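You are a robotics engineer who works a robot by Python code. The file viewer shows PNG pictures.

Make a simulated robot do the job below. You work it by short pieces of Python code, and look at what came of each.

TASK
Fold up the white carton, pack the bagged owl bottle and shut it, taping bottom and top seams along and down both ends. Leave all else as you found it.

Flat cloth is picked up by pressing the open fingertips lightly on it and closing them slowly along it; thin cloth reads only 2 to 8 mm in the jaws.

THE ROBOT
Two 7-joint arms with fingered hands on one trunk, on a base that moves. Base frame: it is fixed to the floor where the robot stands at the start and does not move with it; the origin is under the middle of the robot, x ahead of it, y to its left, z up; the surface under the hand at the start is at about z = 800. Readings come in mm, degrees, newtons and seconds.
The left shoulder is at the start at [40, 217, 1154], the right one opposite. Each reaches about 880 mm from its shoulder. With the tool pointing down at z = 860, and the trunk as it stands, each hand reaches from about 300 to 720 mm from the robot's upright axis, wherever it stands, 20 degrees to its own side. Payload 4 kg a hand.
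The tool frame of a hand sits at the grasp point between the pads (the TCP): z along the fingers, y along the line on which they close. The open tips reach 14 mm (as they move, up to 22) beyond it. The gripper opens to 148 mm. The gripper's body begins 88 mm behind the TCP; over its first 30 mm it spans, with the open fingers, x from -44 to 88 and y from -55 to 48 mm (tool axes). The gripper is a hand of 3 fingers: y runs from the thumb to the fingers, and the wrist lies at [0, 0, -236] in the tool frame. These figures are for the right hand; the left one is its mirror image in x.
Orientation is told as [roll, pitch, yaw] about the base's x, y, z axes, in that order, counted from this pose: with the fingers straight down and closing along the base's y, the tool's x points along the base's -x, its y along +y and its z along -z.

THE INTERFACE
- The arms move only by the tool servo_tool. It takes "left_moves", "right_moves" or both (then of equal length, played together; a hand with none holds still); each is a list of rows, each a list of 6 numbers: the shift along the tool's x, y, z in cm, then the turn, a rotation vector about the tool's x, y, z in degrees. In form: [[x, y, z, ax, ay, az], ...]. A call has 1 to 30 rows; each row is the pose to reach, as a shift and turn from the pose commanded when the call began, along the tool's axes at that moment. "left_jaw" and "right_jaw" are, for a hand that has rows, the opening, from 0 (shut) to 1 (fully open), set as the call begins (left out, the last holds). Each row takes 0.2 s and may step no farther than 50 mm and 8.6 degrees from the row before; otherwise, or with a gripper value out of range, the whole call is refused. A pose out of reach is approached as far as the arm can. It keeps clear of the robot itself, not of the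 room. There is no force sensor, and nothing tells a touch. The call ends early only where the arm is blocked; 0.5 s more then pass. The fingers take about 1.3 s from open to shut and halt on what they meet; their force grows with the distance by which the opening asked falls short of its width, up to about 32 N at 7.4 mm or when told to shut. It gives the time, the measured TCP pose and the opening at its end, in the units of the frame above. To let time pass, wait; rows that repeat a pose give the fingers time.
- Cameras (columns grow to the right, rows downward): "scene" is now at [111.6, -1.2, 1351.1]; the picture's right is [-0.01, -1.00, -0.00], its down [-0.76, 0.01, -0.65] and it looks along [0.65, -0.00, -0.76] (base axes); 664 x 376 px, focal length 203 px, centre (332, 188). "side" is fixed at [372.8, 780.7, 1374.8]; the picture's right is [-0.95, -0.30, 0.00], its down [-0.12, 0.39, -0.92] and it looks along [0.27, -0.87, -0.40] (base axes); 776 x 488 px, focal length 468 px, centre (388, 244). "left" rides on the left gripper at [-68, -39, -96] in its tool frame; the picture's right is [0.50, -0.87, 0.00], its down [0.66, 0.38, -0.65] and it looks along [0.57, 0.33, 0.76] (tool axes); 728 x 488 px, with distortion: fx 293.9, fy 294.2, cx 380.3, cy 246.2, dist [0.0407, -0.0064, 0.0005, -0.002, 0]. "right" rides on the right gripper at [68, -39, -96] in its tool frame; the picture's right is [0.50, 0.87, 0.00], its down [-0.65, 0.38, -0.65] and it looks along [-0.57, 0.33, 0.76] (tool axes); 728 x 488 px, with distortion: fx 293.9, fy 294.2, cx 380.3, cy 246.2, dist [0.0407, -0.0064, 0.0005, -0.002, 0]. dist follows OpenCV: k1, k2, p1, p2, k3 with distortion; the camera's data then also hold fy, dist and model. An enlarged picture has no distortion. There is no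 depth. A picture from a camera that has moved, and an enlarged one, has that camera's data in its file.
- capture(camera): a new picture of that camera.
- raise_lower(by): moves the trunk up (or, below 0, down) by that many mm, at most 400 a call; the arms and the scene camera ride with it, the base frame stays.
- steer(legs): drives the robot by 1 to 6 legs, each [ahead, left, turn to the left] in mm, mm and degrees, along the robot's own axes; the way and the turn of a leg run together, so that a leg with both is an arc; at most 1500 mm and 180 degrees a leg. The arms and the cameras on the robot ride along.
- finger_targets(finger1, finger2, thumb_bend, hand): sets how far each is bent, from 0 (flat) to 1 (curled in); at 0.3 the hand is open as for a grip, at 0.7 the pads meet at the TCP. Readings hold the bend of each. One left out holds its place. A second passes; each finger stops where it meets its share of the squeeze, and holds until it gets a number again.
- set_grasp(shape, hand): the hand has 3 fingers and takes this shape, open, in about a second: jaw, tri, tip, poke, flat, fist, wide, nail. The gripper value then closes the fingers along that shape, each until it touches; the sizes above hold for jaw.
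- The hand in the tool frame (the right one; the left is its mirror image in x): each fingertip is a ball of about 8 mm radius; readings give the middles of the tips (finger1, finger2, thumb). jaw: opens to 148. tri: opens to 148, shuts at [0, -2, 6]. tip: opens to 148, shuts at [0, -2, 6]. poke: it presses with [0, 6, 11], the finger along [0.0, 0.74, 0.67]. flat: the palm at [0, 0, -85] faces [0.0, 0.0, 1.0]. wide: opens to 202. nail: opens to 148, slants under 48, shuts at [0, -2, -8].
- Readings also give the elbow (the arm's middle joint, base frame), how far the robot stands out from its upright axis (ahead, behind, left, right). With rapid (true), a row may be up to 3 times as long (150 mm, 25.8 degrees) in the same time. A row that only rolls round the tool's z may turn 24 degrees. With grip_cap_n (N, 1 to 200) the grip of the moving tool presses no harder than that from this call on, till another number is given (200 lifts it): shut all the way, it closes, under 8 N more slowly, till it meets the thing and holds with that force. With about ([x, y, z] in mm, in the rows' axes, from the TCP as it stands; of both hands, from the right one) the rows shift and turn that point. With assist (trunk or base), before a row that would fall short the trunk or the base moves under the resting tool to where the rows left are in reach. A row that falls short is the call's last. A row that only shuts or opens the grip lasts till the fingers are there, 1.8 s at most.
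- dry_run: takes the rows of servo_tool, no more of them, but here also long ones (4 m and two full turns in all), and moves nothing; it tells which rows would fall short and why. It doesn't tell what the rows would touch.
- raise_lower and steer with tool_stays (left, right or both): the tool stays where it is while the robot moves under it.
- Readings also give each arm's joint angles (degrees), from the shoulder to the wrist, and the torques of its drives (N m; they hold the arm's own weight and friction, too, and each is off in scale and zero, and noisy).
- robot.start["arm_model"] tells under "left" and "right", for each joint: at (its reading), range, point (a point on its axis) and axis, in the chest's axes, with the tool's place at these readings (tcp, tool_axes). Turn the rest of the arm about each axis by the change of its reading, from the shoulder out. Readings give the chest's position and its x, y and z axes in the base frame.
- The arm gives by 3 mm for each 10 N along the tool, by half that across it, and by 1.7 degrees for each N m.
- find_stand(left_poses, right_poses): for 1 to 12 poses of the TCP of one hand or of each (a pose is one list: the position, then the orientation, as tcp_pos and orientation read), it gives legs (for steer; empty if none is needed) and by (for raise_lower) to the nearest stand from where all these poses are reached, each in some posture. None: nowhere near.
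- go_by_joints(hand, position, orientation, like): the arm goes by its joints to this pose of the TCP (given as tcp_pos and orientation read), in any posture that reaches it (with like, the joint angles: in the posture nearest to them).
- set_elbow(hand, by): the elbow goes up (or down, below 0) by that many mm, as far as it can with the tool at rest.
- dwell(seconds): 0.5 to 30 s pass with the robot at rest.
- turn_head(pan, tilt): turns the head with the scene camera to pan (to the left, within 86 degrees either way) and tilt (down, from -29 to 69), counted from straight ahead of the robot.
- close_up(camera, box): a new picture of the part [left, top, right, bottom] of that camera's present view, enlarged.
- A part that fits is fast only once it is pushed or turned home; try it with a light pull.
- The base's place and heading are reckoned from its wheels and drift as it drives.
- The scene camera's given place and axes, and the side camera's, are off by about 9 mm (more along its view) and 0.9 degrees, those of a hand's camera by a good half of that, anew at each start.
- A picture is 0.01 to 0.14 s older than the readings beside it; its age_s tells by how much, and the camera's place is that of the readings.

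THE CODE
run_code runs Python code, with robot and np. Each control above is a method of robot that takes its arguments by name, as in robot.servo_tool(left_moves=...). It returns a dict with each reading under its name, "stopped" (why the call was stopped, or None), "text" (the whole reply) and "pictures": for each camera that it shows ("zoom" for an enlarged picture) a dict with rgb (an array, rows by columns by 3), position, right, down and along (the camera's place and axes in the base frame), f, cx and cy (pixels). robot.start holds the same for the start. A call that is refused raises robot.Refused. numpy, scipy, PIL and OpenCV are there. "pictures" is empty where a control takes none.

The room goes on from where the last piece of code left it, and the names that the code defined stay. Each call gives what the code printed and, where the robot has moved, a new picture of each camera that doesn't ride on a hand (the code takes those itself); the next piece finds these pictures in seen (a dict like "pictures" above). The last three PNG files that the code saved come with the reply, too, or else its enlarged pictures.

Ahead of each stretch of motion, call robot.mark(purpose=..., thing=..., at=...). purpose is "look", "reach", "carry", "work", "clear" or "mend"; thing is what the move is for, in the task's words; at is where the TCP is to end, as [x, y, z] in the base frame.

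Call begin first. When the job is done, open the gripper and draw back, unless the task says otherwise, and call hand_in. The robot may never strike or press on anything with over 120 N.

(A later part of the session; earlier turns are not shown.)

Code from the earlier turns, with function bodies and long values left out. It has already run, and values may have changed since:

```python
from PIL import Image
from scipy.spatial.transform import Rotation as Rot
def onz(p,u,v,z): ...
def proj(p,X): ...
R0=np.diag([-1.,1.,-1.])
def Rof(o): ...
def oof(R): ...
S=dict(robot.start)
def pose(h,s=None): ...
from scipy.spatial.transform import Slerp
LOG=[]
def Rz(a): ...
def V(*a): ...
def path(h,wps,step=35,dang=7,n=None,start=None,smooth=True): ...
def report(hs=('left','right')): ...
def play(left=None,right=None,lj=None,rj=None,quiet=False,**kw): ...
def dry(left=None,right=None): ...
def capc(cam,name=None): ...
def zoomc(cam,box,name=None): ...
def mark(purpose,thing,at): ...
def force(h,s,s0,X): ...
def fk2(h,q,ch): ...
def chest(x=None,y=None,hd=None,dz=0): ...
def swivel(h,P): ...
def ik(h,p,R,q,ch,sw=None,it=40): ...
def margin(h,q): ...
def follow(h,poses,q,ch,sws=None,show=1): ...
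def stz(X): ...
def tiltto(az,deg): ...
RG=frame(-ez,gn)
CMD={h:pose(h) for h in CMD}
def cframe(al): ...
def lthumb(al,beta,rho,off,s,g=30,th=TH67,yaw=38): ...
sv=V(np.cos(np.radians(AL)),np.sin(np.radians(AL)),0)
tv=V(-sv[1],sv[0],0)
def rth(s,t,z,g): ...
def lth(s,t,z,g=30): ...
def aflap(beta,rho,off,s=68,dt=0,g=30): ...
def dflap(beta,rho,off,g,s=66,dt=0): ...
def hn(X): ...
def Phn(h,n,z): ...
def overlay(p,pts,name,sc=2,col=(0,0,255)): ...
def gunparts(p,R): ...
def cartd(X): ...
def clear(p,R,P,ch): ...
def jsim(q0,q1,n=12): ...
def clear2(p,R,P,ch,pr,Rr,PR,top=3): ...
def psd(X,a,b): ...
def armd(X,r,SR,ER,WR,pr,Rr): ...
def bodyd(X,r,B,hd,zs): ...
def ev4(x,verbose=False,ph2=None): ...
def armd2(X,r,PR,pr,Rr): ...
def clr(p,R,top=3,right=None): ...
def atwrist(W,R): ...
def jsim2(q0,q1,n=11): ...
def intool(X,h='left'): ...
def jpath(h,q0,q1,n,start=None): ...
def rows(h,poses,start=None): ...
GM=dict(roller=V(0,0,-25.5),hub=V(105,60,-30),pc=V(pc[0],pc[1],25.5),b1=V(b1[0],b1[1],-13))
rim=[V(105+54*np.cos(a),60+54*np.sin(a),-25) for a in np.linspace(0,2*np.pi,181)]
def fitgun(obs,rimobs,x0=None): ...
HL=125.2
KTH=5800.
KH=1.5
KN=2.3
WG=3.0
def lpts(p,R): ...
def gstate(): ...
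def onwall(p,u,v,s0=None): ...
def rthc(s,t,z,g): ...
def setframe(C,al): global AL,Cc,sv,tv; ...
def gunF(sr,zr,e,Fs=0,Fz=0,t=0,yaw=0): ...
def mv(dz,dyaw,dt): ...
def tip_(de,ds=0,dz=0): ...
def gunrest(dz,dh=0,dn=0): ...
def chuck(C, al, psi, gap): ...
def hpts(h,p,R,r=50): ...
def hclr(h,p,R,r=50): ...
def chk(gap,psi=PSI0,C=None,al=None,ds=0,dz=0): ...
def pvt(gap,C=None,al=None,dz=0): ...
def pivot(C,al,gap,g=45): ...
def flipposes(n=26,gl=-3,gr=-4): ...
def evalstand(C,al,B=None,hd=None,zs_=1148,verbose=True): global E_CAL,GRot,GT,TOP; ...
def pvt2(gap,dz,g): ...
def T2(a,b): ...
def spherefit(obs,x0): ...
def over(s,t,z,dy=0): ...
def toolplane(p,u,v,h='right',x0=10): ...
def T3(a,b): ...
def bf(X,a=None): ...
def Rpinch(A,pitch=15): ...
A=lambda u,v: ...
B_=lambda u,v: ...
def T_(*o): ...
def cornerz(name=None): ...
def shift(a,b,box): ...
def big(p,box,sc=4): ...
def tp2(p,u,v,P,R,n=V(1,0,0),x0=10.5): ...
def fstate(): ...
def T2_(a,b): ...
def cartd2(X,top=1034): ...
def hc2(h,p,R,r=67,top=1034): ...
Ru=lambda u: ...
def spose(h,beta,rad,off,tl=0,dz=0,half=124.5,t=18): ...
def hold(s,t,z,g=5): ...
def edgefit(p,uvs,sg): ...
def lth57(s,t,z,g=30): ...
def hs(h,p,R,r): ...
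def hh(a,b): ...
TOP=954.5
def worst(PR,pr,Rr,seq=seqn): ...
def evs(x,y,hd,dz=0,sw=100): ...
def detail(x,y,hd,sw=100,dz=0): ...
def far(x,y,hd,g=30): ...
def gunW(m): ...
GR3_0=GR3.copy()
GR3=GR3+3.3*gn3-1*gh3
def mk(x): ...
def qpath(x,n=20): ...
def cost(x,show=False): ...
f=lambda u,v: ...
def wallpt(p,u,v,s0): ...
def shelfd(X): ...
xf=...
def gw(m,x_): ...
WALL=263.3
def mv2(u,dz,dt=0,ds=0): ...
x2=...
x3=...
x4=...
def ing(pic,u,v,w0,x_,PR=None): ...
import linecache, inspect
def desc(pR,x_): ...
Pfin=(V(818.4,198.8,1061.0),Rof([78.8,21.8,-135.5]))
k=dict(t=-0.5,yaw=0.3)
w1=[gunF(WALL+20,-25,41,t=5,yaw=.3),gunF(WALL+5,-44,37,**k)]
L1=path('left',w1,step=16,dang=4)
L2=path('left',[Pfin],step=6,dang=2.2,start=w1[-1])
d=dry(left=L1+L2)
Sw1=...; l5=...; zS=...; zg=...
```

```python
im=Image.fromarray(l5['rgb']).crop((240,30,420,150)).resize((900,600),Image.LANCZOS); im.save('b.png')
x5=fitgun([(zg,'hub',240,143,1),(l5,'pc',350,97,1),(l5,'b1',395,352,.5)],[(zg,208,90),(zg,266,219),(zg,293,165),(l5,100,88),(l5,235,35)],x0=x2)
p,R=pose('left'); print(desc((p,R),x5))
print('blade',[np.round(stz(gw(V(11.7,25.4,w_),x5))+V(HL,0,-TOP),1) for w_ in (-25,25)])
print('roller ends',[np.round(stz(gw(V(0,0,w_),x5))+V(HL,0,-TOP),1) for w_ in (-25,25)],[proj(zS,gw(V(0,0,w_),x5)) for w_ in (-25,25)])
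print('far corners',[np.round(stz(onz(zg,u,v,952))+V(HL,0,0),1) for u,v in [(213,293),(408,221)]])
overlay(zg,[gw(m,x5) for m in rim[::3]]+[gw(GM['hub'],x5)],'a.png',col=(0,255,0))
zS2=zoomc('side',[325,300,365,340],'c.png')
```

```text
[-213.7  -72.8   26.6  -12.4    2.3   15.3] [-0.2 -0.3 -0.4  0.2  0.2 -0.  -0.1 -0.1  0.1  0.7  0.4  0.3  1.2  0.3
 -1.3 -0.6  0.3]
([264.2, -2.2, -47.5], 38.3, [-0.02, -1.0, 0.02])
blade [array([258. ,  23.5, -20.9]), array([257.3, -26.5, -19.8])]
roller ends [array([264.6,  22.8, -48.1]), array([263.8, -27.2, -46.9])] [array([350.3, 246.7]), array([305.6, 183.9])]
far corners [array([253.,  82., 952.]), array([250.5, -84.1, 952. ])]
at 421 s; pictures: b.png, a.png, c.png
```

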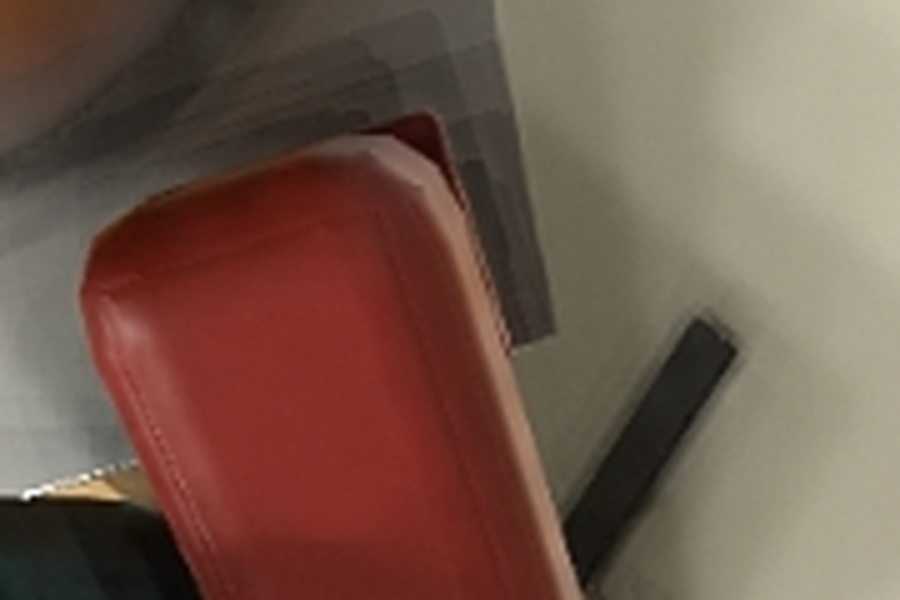

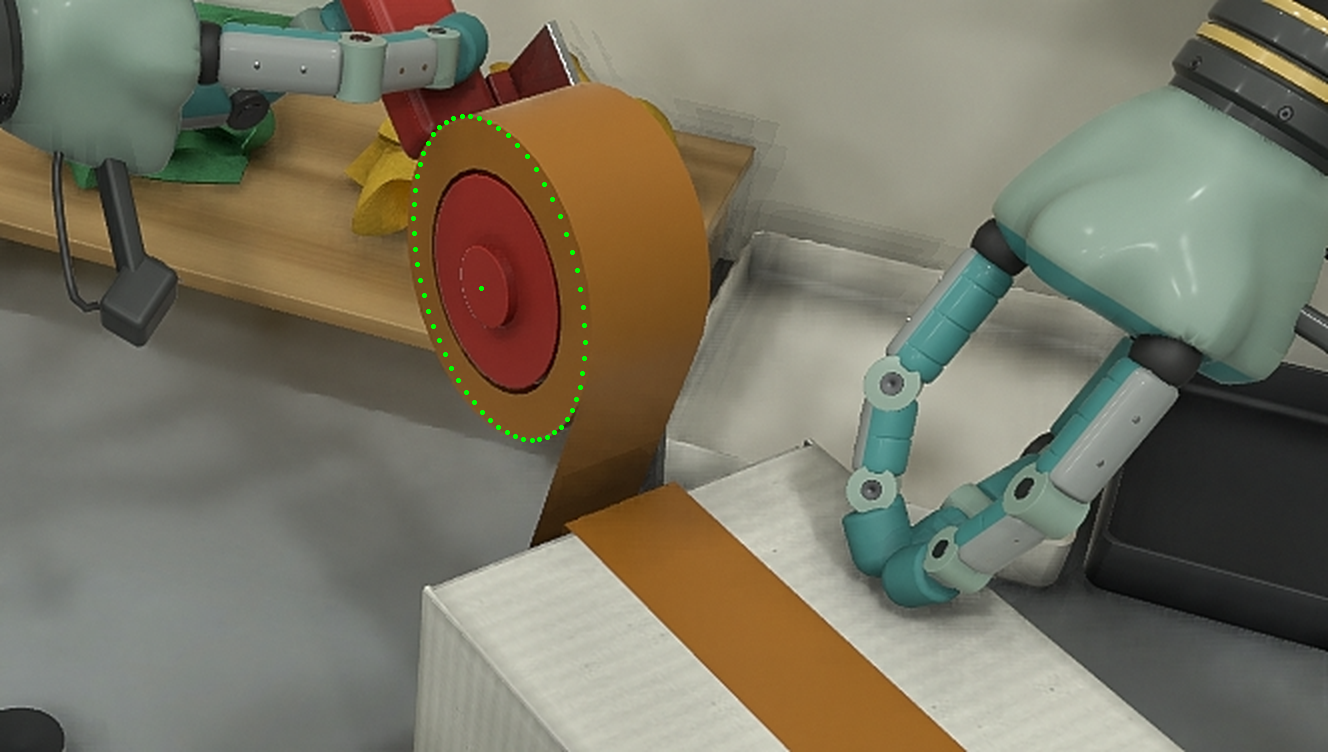

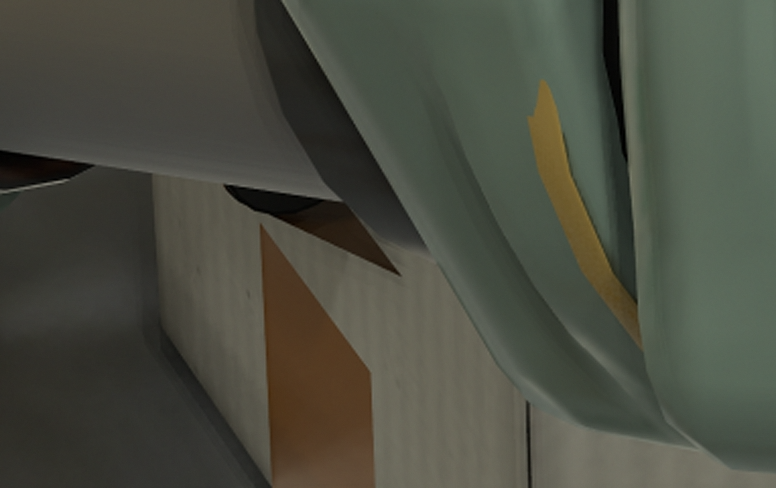

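```python
p0,R0_=CMD['left']; ro=pose('left')[0]+pose('left')[1]@x5[:3]
L=path('left',[tip_(7,-1.5),tip_(14,-1),tip_(20,1)],step=14,dang=3.5); print(len(L))
d=dry(left=L)
if 'every row is in reach' in d['text']:
    mark('work','tape gun cutting the tape',L[-1][0])
    play(left=L); gstate(); F_,e_=force('left',S,Sw1,pose('left')[0]+pose('left')[1]@x5[:3]); print(round(F_@sv,1),round(F_@tv,1),round(F_[2],1),e_)
    zS=zoomc('side',[300,268,370,338],'c.png'); zg=zoomc('scene',[335,90,415,180],'a.png'); l5=capc('left','b.png')
```

```text
8
every row is in reach
left fingertips at the last pose, as now bent (base frame): [[748.0, 115.0, 1095.0], [783.0, 147.0, 1162.0], [779.0, 154.0, 1105.0]]
left tcp [ 776.7  157.3 1108.6] err [1.6 2.3 0.7] rot err [ 0.6 -0.6 -0.2] gap 34.9 J [95, 29, -98, 89, 30, -6, 25] elbow [ 364.  463. 1173.]
roller (rigid) sr,t,zr [236.4  -7.1 -28.5] e 49.8 tips [[-43.0, 24.1, 4.8], [35.6, 42.2, 3.3], [0.1, -2.2, 4.6]] dy 18.1
3.5 1.3 2.7 [-0.27, 0.33, 1.11, 1.39, -0.54, 0.09, -0.04]
at 423 s; pictures: scene, side, c.png, a.png, b.png
```

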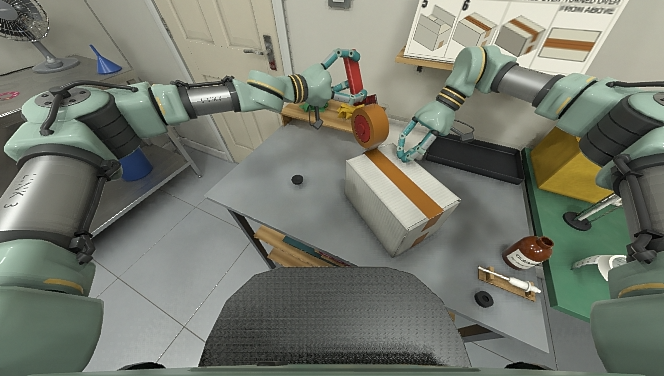

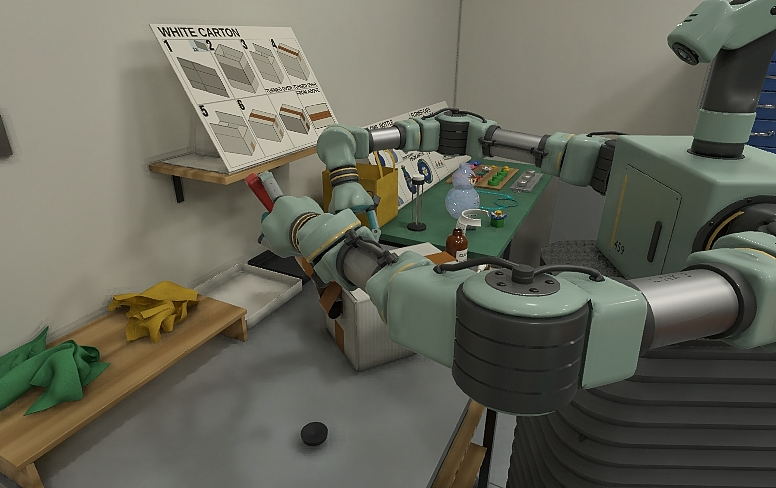

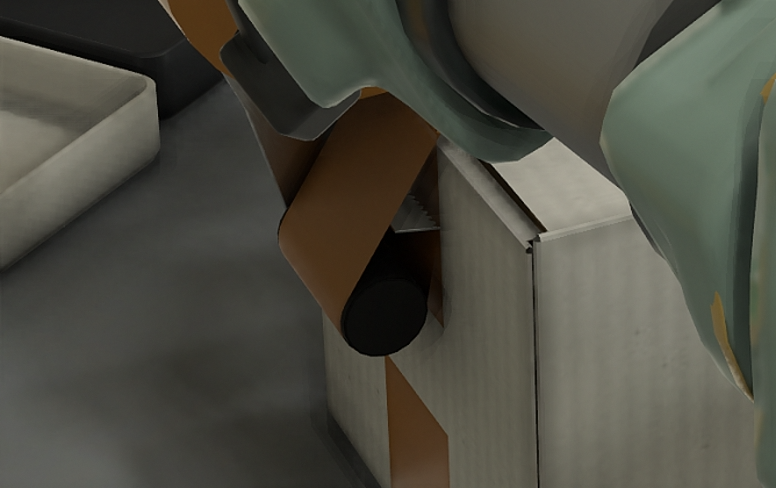

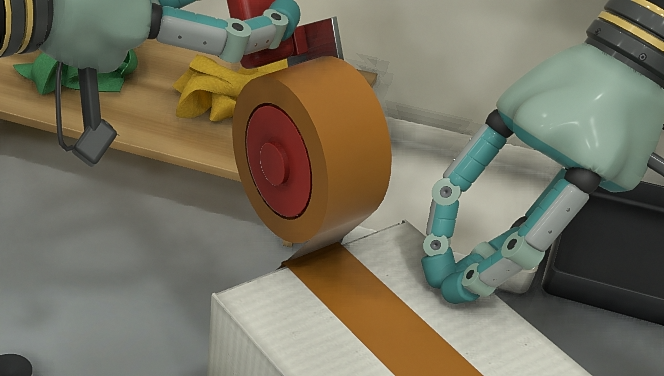

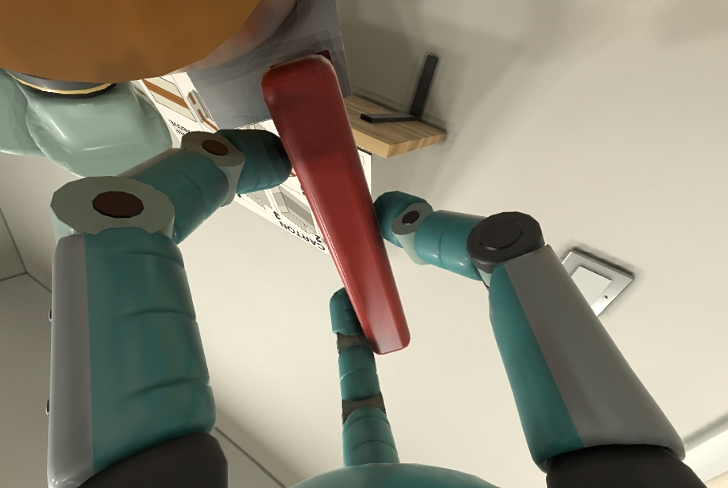

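```python
zS2=zoomc('side',[320,292,356,324],'a.png')
im=Image.fromarray(np.clip(zS2['rgb'].astype(float)*2.2,0,255).astype(np.uint8)); im.save('a.png')
x6=fitgun([(zg,'hub',270,165,1),(l5,'pc',352,96,1),(l5,'b1',393,352,.5),(zS,'roller',386,317,0.5)],[(zg,233,120),(zg,298,243),(zg,325,185),(l5,100,80),(l5,235,25)],x0=x5)
p,R=pose('left'); print(desc((p,R),x6))
print('blade',[np.round(stz(gw(V(11.7,25.4,w_),x6))+V(HL,0,-TOP),1) for w_ in (-25,25)])
for s0 in (125,126.1,127.5): print(s0,[wallpt(zS,u,v,s0) for u,v in [(440,230),(443,332),(441,135),(447,435)]])
```

```text
[-212.2  -79.6   26.2  -12.5    2.1   16.7] [-0.2  0.1 -0.2 -0.  -0.  -0.  -0.5 -0.   0.4 -0.2 -0.1  0.1  0.6  0.5
  0.2  1.3  0.5 -1.5 -1.1  0.3]
([269.6, -0.2, -50.8], 59.4, [-0.03, -1.0, 0.02])
blade [array([254.4,  25.6, -28.2]), array([253. , -24.3, -27.4])]
125 [array([ 14.1, -36. ]), array([ 13.3, -68.8]), array([17.6, -4.9]), array([  13.2, -102.7])]
126.1 [array([ 17. , -34.1]), array([ 16.2, -66.9]), array([20.5, -3.1]), array([  16.1, -100.6])]
127.5 [array([ 20.6, -31.8]), array([ 19.8, -64.4]), array([24.1, -1. ]), array([ 19.7, -97.9])]
at 423 s; pictures: a.png
```

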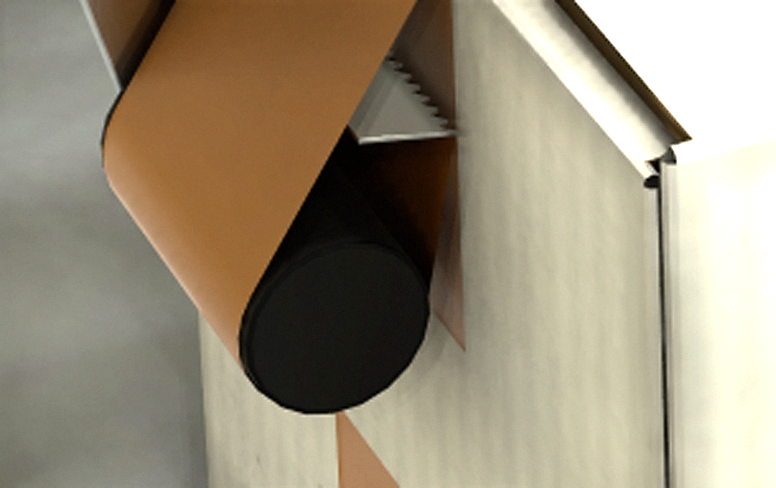

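```python
p0,R0_=CMD['left']
w=[(p0+22*sv+V(0,0,3),R0_),(p0+46*sv+V(0,0,3),R0_),(p0+68*sv+V(0,0,20)+10*tv,R0_),(p0+74*sv+V(0,0,40)+30*tv,R0_)]
L=path('left',w,step=16); print(len(L))
d=dry(left=L)
if 'every row is in reach' in d['text']:
    mark('clear','tape gun',L[-1][0])
    play(left=L); gstate()
    zS=zoomc('side',[280,240,390,350],'a.png'); zg=zoomc('scene',[315,70,415,190],'b.png'); l5=capc('left','c.png')
```

```text
9
every row is in reach
left fingertips at the last pose, as now bent (base frame): [[779.0, 189.0, 1135.0], [813.0, 219.0, 1202.0], [810.0, 227.0, 1145.0]]
left tcp [ 805.9  231.6 1147.7] err [ 0.1  2.9 -0.2] rot err [-0.2  0.4 -0. ] gap 35.0 J [107, 28, -115, 75, 28, 16, 28] elbow [ 356.  460. 1237.]
roller (rigid) sr,t,zr [306.   24.6  13.4] e 48.6 tips [[-42.3, 28.3, 5.7], [40.3, 38.3, 3.9], [-0.1, 1.3, 2.3]] dy 10.0
at 425 s; pictures: scene, side, a.png, b.png, c.png
```

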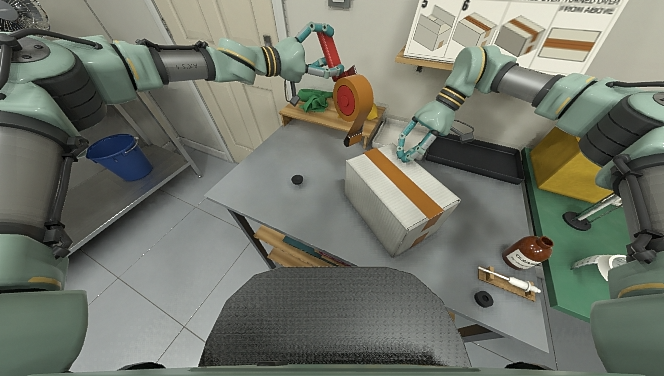

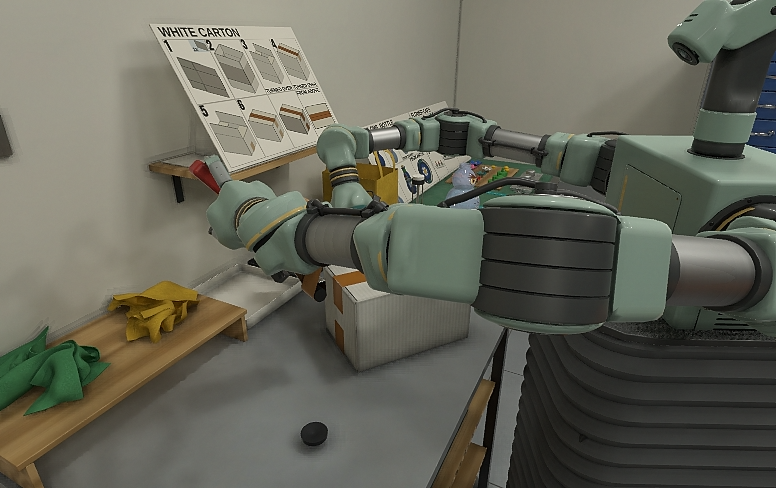

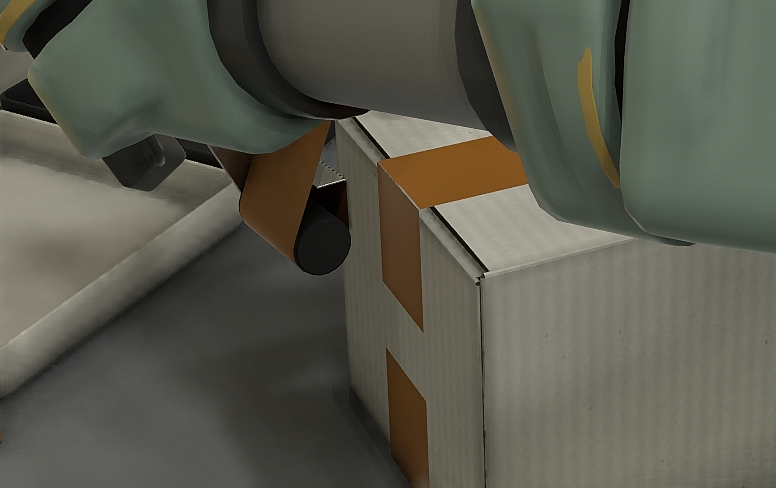

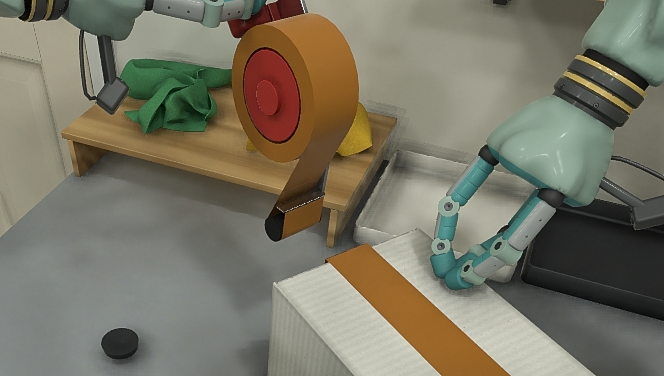

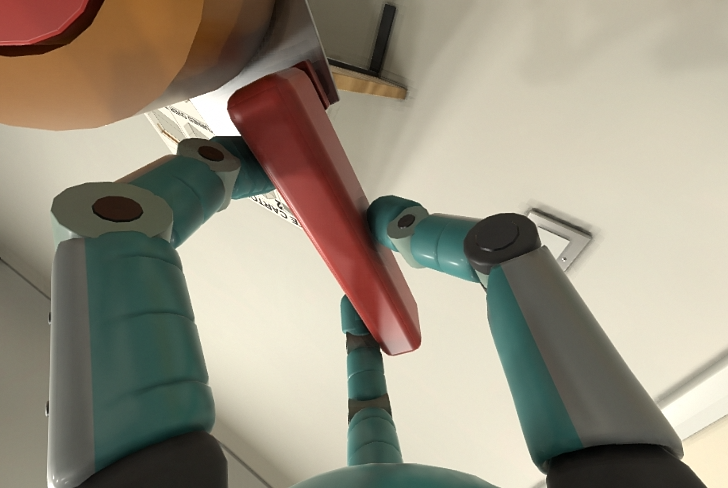

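```python
x7=fitgun([(zg,'roller',274,226,1),(zg,'hub',266,97,1),(zS,'roller',324,247,.5),(l5,'pc',340,101,1),(l5,'b1',402,354,.5)],[(zg,232,70),(zg,283,160),(zg,313,110),(l5,60,131),(l5,190,55)],x0=x4)
p,R=pose('left'); print(desc((p,R),x7))
GT=x7[:3].copy(); GRot=Rot.from_rotvec(x7[3:],degrees=True).as_matrix()
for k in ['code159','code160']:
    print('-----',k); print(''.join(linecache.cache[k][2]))
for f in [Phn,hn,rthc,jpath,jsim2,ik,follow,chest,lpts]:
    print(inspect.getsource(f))
print('GR3',GR3,'GR3_0',GR3_0); print(np.round(RG,3)); print(S['robot x, y, heading'])
print(GM)
```

```text
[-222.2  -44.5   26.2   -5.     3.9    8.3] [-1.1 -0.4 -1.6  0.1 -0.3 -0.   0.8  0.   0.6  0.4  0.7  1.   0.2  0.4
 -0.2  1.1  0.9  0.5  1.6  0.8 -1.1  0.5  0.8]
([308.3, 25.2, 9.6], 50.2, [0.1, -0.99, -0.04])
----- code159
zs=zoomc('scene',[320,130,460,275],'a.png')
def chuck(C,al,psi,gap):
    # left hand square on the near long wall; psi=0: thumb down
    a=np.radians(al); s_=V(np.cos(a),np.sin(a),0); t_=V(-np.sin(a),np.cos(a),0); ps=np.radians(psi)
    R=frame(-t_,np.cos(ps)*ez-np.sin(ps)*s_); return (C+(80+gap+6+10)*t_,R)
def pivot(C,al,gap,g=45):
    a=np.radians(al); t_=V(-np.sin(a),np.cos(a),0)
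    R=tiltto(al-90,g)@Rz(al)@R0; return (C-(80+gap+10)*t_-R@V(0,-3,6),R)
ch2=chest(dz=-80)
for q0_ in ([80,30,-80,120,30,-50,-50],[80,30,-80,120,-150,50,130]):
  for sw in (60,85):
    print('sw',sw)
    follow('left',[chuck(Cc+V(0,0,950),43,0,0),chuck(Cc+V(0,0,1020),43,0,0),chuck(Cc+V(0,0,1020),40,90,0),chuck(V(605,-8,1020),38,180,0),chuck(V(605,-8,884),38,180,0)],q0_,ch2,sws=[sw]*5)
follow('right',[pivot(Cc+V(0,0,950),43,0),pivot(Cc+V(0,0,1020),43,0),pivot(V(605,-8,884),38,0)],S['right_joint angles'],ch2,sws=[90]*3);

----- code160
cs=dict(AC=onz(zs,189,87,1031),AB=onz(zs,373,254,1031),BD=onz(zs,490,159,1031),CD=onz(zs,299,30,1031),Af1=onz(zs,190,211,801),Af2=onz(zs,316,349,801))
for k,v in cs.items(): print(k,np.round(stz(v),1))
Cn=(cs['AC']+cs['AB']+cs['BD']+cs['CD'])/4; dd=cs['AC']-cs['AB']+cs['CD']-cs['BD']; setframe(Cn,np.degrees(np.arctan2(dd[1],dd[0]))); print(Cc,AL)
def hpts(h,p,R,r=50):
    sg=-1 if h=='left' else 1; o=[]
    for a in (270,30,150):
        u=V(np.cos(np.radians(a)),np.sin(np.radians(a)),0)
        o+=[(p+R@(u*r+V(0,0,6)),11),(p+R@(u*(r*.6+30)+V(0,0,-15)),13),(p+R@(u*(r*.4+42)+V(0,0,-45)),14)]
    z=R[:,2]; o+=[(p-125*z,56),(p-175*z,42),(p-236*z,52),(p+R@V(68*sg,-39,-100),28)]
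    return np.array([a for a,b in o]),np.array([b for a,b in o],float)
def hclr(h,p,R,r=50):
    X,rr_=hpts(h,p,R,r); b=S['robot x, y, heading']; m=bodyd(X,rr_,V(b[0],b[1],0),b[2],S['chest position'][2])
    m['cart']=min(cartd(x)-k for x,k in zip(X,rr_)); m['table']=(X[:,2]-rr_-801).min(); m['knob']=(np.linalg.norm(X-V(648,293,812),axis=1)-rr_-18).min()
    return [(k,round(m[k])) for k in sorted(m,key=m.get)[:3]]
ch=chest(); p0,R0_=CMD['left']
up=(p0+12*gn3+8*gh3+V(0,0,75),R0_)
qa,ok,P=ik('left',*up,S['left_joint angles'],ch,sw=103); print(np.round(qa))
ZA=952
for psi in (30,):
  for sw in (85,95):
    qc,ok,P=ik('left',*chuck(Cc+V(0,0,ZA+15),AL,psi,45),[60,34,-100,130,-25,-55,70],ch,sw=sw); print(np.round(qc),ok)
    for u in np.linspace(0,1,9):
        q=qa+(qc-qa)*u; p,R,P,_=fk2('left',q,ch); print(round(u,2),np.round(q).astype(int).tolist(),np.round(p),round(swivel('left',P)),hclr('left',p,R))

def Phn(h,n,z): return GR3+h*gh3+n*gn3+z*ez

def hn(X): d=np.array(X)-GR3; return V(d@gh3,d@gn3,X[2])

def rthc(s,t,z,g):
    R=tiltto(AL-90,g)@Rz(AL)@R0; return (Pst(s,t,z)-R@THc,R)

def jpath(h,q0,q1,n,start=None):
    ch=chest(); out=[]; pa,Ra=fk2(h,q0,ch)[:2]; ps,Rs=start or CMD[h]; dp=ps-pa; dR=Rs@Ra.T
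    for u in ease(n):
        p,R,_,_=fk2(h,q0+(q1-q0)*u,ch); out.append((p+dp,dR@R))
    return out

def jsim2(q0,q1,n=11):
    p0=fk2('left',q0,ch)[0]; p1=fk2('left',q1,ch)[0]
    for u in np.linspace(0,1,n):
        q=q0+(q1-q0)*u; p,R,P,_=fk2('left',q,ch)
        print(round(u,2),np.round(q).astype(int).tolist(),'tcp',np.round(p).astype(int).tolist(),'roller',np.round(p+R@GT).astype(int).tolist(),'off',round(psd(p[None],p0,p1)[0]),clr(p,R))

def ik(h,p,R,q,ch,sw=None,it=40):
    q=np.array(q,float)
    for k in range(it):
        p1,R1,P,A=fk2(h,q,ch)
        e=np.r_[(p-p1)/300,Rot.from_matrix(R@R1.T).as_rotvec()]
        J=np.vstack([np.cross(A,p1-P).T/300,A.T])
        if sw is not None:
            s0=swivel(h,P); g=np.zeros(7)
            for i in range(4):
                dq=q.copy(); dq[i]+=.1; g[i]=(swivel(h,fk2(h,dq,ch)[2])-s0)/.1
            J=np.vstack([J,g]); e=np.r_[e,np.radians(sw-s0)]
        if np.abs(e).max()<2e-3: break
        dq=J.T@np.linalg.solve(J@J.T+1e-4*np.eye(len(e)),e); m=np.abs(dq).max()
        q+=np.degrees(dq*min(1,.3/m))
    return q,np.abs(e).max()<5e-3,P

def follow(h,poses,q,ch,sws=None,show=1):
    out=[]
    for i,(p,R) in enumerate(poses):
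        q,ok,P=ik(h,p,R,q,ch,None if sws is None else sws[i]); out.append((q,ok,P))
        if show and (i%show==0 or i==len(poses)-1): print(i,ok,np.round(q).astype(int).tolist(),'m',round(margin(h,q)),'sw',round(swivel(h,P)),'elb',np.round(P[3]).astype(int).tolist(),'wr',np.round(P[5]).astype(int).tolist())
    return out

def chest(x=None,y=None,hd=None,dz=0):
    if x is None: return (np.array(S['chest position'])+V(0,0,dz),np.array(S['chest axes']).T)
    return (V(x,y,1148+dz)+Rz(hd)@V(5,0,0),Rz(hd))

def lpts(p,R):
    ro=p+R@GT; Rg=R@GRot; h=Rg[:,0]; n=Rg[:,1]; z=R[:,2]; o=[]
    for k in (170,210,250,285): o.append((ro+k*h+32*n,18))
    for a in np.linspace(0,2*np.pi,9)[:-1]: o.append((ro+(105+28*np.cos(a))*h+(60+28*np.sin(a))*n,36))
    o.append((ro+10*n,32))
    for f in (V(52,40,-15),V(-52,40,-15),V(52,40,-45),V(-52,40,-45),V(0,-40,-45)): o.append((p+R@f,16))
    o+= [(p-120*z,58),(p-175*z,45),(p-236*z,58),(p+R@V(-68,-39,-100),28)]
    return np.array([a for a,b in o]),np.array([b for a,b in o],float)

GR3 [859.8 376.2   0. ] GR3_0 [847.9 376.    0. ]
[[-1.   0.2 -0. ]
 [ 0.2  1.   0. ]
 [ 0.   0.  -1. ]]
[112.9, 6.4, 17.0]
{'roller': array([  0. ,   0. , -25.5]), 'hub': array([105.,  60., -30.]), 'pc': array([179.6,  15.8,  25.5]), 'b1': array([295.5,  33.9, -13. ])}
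at 425 s; pictures: none, as the robot has not moved
```

```python
GR3=GR3_0.copy()
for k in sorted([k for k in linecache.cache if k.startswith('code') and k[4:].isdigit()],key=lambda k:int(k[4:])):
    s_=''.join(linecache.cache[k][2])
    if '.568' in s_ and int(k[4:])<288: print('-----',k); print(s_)
ch=chest(); qn=np.array(S['left_joint angles']); print(qn, swivel('left',fk2('left',qn,ch)[2]))
print([ (j['range']) for j in robot.start['arm_model']['left']['joints']] if 'joints' in robot.start['arm_model']['left'] else robot.start['arm_model']['left'].keys())
for seed in ([100,38,-111,80,-104,93,-107],[102,44,-107,78,131,-100,138],[102,44,-107,78,76,-93,73]):
    for sw in (85,97,108):
        qb,ok,P=ik('left',*gunrest(110,20,5),seed,ch,sw=sw); qc,ok2,P=ik('left',*gunrest(0),qb,ch,sw=sw)
        print(sw,np.round(qb),ok,round(margin('left',qb)),np.round(qc),ok2,round(margin('left',qc)))
```

```text
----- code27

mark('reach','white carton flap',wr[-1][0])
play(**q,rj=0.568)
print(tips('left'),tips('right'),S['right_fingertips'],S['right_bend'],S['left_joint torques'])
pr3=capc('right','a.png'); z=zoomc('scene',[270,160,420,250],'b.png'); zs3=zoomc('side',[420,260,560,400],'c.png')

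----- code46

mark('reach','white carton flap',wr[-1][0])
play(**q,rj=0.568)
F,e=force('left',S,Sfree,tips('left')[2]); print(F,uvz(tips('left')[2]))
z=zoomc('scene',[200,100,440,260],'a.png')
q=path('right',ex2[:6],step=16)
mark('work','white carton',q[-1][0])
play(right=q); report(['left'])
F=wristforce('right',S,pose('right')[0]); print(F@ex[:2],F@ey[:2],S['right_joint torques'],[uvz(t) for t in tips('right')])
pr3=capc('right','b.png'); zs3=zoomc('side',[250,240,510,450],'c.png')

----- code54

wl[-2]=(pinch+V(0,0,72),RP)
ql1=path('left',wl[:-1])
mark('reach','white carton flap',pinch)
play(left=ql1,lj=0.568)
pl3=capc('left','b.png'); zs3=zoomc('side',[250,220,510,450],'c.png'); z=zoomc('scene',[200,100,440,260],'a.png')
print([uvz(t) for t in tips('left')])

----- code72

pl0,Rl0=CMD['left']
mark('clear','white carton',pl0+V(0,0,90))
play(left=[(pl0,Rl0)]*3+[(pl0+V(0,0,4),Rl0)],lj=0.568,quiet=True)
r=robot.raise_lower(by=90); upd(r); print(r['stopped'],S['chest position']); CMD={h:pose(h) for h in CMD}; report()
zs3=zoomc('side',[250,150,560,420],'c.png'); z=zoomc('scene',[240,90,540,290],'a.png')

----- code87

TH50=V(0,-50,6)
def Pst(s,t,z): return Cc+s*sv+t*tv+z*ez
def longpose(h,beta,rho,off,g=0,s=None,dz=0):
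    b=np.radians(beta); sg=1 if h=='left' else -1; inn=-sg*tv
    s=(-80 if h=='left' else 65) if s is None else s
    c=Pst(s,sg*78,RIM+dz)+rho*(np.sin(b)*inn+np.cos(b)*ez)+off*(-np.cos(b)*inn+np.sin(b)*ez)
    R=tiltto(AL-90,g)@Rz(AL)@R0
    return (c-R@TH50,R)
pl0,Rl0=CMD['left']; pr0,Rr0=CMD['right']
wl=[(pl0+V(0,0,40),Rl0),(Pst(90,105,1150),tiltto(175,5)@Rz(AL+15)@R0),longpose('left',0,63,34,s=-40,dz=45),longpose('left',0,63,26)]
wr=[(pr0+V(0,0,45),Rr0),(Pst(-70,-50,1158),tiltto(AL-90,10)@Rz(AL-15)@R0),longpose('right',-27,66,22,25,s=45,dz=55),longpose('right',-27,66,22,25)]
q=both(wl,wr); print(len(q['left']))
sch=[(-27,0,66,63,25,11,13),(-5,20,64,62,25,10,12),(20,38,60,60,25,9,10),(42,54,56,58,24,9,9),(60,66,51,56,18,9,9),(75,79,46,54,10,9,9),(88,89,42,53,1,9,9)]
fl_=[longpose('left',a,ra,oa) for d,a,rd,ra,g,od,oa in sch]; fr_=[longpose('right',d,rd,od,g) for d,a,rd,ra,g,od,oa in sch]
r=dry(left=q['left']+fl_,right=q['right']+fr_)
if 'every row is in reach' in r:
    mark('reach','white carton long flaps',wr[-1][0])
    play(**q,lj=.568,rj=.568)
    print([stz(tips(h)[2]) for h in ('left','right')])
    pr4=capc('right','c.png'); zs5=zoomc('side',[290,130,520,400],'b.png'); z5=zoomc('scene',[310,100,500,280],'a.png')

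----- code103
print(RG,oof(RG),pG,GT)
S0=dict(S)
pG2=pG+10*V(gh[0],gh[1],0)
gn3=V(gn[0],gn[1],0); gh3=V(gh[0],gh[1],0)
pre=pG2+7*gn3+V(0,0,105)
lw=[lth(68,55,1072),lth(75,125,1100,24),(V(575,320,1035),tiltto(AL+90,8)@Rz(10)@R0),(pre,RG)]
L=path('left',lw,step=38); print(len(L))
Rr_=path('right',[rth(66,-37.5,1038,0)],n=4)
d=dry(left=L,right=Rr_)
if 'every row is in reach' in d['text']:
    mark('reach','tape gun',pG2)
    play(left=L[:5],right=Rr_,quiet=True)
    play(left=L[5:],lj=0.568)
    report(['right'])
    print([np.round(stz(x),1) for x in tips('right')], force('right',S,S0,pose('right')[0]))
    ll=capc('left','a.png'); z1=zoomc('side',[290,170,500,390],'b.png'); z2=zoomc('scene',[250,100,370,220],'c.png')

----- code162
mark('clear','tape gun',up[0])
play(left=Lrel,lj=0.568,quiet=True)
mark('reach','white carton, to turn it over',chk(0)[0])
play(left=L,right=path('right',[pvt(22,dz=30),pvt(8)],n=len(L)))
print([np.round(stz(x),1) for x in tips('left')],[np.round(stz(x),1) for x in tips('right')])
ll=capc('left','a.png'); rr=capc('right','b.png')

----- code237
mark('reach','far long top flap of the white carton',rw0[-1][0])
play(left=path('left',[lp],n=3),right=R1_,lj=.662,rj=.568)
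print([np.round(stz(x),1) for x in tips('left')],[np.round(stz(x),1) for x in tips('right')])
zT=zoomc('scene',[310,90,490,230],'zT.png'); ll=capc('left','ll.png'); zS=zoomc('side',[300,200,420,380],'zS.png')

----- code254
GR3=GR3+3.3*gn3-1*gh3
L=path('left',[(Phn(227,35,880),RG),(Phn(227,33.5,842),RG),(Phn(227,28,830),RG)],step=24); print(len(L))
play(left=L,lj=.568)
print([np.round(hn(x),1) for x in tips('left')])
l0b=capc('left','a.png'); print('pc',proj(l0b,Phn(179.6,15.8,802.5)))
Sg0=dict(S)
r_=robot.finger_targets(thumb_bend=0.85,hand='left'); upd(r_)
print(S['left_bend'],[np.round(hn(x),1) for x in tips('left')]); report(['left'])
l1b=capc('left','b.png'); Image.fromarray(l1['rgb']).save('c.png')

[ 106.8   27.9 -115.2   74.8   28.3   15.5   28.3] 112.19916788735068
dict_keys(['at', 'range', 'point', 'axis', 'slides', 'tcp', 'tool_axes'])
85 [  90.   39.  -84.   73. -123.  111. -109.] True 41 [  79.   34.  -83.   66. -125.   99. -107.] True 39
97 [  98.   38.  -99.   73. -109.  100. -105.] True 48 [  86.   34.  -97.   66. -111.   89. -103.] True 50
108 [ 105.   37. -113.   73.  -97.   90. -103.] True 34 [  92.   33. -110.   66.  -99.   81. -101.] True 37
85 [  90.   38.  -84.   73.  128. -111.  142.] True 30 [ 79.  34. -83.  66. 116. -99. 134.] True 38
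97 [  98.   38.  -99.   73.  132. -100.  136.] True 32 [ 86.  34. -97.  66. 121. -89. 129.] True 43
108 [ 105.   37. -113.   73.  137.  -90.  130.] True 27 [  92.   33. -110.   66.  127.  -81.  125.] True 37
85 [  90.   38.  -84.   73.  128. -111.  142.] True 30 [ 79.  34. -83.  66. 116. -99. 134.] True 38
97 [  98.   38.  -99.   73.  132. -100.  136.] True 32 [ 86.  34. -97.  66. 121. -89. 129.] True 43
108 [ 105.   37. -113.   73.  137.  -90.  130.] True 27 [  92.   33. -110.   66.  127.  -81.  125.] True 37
at 425 s; pictures: none, as the robot has not moved
```

```python
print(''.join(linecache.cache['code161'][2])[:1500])
for seed in ([100,38,-111,80,-104,93,-107],[102,44,-107,78,131,-100,138]):
    qb,ok,P=ik('left',*gunrest(110,20,5),seed,ch,sw=105); print(np.round(qb)); jsim2(qn,qb,11)
Ra=CMD['left'][1]; Rb=gunrest(110,20,5)[1]; rv=Rot.from_matrix(Rb@Ra.T).as_rotvec(degrees=True); print(rv,np.linalg.norm(rv), oof(Rb))
print('direct')
Ld=path('left',[gunrest(110,20,5)],n=12)
o=follow('left',Ld,qn,ch)
for g_ in Ld: print(np.round(g_[0]),np.round(g_[0]+g_[1]@GT),clr(*g_))
```

```text
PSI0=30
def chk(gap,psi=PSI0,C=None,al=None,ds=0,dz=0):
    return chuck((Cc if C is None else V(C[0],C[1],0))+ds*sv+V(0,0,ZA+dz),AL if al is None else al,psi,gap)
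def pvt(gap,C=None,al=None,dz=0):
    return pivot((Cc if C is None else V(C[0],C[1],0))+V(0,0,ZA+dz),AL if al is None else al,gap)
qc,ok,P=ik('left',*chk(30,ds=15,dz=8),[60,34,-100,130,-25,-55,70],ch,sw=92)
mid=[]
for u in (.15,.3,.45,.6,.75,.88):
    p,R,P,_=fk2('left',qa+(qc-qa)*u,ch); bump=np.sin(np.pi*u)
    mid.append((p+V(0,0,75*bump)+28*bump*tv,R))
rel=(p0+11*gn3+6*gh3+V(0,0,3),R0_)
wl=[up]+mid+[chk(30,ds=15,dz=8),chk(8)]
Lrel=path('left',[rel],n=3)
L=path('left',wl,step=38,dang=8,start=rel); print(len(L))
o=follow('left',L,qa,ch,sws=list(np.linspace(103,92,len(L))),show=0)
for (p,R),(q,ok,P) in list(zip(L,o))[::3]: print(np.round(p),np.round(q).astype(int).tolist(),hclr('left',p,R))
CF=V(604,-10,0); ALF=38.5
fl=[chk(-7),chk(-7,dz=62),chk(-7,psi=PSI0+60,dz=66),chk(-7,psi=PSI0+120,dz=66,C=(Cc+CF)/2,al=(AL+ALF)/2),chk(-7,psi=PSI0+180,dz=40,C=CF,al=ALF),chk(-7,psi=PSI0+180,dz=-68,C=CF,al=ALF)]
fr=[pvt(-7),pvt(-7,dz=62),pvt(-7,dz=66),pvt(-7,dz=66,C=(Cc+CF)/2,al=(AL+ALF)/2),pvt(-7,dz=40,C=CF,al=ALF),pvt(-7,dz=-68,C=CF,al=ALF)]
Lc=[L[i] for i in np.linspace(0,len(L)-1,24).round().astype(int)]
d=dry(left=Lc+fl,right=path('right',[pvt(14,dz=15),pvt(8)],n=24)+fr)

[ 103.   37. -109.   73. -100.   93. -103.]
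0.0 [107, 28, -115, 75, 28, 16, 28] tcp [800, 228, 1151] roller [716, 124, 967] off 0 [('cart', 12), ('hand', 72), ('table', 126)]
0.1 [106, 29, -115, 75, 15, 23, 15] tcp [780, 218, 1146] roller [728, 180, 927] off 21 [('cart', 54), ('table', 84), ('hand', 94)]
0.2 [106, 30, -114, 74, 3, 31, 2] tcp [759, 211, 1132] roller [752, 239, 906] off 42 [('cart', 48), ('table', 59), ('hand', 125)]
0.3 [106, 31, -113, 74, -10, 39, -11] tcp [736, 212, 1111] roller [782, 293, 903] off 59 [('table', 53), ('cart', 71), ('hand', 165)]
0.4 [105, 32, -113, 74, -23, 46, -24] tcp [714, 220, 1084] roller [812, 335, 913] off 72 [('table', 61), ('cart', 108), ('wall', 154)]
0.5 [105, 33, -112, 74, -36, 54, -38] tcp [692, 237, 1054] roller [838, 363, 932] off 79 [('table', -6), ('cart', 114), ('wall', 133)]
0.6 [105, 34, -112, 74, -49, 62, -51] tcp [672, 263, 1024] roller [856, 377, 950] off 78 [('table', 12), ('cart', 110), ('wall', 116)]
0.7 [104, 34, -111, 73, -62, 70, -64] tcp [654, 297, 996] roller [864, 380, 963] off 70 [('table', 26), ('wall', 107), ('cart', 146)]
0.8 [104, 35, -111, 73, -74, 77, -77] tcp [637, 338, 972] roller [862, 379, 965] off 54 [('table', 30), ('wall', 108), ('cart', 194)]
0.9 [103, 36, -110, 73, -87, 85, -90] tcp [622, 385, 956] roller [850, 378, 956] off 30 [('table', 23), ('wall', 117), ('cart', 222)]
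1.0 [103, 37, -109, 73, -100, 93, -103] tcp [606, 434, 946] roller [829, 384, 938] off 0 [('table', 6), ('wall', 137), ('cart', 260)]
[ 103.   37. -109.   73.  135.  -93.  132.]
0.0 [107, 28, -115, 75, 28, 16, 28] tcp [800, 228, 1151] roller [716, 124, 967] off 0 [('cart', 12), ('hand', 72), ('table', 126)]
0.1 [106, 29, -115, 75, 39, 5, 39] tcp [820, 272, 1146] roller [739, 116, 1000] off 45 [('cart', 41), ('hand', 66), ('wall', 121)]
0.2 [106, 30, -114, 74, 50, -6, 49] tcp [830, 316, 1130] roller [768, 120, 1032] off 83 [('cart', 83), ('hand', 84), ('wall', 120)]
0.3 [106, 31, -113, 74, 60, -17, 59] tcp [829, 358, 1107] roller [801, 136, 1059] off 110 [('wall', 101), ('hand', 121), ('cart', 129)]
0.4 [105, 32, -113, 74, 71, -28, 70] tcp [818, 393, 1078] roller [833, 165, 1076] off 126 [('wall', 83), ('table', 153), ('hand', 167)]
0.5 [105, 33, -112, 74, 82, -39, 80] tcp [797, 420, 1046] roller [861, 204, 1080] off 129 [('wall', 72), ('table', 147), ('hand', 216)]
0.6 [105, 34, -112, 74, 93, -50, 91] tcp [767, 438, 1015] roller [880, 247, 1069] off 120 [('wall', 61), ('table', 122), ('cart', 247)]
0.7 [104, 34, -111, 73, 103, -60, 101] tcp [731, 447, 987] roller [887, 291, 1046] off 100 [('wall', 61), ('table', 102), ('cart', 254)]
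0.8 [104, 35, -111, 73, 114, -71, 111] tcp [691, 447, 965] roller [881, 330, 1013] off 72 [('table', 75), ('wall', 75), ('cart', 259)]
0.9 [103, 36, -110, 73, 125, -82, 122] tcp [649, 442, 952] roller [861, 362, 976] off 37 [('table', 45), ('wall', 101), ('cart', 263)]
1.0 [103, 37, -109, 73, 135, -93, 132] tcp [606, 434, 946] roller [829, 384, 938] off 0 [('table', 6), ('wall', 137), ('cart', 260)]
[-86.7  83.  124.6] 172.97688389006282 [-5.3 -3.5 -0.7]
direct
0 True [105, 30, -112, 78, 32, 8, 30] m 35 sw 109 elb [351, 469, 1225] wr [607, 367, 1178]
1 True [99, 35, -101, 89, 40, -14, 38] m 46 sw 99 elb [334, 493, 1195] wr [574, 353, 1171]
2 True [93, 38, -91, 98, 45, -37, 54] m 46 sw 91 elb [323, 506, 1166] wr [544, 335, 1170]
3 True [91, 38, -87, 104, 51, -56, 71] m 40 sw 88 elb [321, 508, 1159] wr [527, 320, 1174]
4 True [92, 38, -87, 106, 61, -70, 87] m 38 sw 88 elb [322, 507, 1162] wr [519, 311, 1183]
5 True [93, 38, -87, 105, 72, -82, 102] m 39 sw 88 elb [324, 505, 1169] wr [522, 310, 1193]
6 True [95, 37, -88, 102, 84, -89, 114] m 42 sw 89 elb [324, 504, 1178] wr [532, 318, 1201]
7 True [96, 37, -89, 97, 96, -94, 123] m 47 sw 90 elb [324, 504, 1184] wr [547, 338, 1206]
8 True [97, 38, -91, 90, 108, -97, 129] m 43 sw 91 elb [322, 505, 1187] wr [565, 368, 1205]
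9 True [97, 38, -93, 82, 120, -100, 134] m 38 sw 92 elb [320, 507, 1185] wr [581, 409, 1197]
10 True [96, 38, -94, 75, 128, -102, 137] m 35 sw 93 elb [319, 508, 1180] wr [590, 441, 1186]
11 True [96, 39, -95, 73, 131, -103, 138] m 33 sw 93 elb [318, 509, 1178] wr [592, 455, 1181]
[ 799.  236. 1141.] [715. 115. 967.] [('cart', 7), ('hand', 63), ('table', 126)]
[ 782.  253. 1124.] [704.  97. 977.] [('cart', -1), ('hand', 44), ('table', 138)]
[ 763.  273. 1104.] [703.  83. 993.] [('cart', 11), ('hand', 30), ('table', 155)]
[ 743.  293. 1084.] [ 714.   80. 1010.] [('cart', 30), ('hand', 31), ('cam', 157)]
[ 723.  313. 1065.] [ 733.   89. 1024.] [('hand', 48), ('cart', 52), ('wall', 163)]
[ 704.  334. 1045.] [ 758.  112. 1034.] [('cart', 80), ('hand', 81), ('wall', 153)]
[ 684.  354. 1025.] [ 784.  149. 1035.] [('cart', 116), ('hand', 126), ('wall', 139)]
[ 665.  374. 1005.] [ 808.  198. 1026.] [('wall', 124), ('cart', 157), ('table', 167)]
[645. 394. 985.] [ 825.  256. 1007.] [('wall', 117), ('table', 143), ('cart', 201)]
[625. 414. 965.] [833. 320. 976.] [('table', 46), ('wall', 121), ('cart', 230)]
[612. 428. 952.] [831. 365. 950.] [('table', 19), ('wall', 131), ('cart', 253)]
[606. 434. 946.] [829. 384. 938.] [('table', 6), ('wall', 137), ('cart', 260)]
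at 425 s; pictures: none, as the robot has not moved
```

```python
CMD['left']=(CMD['left'][0]+V(0,2,-.2),CMD['left'][1])
qb,ok,P=ik('left',*gunrest(110,20,5),[102,44,-107,78,131,-100,138],ch,sw=100)
ps,Rs=CMD['left']; pa,Ra=fk2('left',qn,ch)[:2]; pe,Re=gunrest(110,20,5)
mid=[]
for u in (.12,.25,.4,.55,.7,.85):
    p_,R_,_,_=fk2('left',qn+(qb-qn)*u,ch); p_=p_+(ps-pa)*(1-u)
    mid.append((.55*p_+.45*(ps+(pe-ps)*u)+V(0,0,8*np.sin(np.pi*u)),R_))
wl=mid+[gunrest(100,18,4),gunrest(45,6,0)]
L=path('left',wl,step=40,dang=8); print(len(L))
o=follow('left',L,qn,ch,show=0)
pr,Rr=CMD['right']; print(np.round(oof(Rr)),np.round(robot.start['right_tcp_pos']),np.round(robot.start['right_orientation']))
Rend=tiltto(-90,15)@Rz(25)@R0
Rm=Slerp([0,1],Rot.from_matrix([Rr,Rend]))([.5]).as_matrix()[0]
R1=path('right',[(pr+V(0,0,55)-4*tv,Rr)],n=4)
R2=path('right',[(V(625,-115,1075),Rm),(V(520,-200,1090),Rend)],n=14,start=R1[-1])
for i,(g_,(q,ok,P)) in enumerate(zip(L,o)):
    if i%2==0 or i==len(L)-1: print(i,ok,np.round(q).astype(int).tolist(),np.round(g_[0]),np.round(g_[0]+g_[1]@GT),clr(*g_))
for g_ in R2[::4]+[R2[-1]]: print(np.round(g_[0]),np.round(oof(g_[1])),hclr('right',*g_,r=82))
d=dry(left=L,right=R1+R2)
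```

```text
26
[30.  0. 45.] [ 386. -237. 1075.] [-0.  0.  0.]
0 True [106, 28, -115, 74, 30, 15, 29] [ 806.  235. 1147.] [722. 123. 967.] [('cart', 16), ('hand', 71), ('table', 127)]
2 True [104, 31, -110, 79, 38, 1, 36] [ 808.  260. 1140.] [726. 109. 990.] [('cart', 24), ('hand', 56), ('wall', 131)]
4 True [100, 34, -102, 83, 46, -14, 44] [ 806.  286. 1129.] [ 738.  100. 1016.] [('cart', 48), ('hand', 53), ('wall', 138)]
6 True [97, 35, -96, 86, 50, -28, 56] [ 801.  312. 1115.] [ 755.  101. 1042.] [('hand', 67), ('cart', 78), ('wall', 139)]
8 True [96, 36, -93, 88, 55, -39, 70] [ 791.  337. 1098.] [ 776.  112. 1065.] [('hand', 92), ('cart', 111), ('wall', 125)]
10 True [96, 37, -93, 89, 62, -49, 82] [ 778.  359. 1078.] [ 800.  132. 1082.] [('wall', 113), ('hand', 125), ('cart', 145)]
12 True [97, 38, -93, 89, 71, -58, 93] [ 760.  379. 1056.] [ 823.  162. 1090.] [('wall', 103), ('hand', 165), ('cart', 178)]
14 True [98, 38, -94, 88, 81, -65, 103] [ 739.  395. 1033.] [ 844.  200. 1087.] [('wall', 89), ('table', 162), ('hand', 208)]
16 True [99, 38, -96, 86, 92, -72, 112] [ 714.  409. 1010.] [ 858.  243. 1071.] [('wall', 82), ('table', 142), ('cart', 225)]
18 True [100, 38, -98, 83, 104, -79, 120] [685. 419. 989.] [ 864.  289. 1043.] [('wall', 84), ('table', 115), ('cart', 236)]
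20 True [101, 38, -101, 79, 117, -85, 126] [652. 426. 967.] [ 858.  334. 1002.] [('table', 72), ('wall', 99), ('cart', 248)]
22 True [101, 39, -105, 76, 130, -93, 133] [611. 432. 945.] [832. 374. 946.] [('table', 14), ('wall', 132), ('cart', 257)]
24 True [95, 36, -105, 71, 129, -90, 131] [616. 428. 891.] [839. 378. 883.] [('table', -49), ('wall', 126), ('cart', 248)]
25 True [94, 35, -105, 69, 128, -89, 130] [619. 427. 881.] [842. 377. 873.] [('table', -59), ('wall', 123), ('cart', 245)]
[ 690.  -38. 1013.] [30. -0. 45.] [('cart', 44), ('table', 155), ('plat', 258)]
[ 648.  -90. 1063.] [24. -1. 38.] [('cart', 81), ('table', 212), ('plat', 222)]
[ 588. -149. 1084.] [18. -4. 30.] [('cart', 103), ('plat', 177), ('chest', 233)]
[ 525. -197. 1090.] [14. -6. 25.] [('cart', 131), ('plat', 138), ('chest', 185)]
[ 520. -200. 1090.] [14. -6. 24.] [('cart', 131), ('plat', 135), ('chest', 182)]
every row is in reach
left fingertips at the last pose, as now bent (base frame): [[662.0, 451.0, 876.0], [581.0, 464.0, 871.0], [620.0, 425.0, 879.0]]
right fingertips at the last pose, as now bent (base frame): [[512.0, -194.0, 1085.0], [523.0, -190.0, 1086.0], [520.0, -199.0, 1088.0]]
at 425 s; pictures: scene, side
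```

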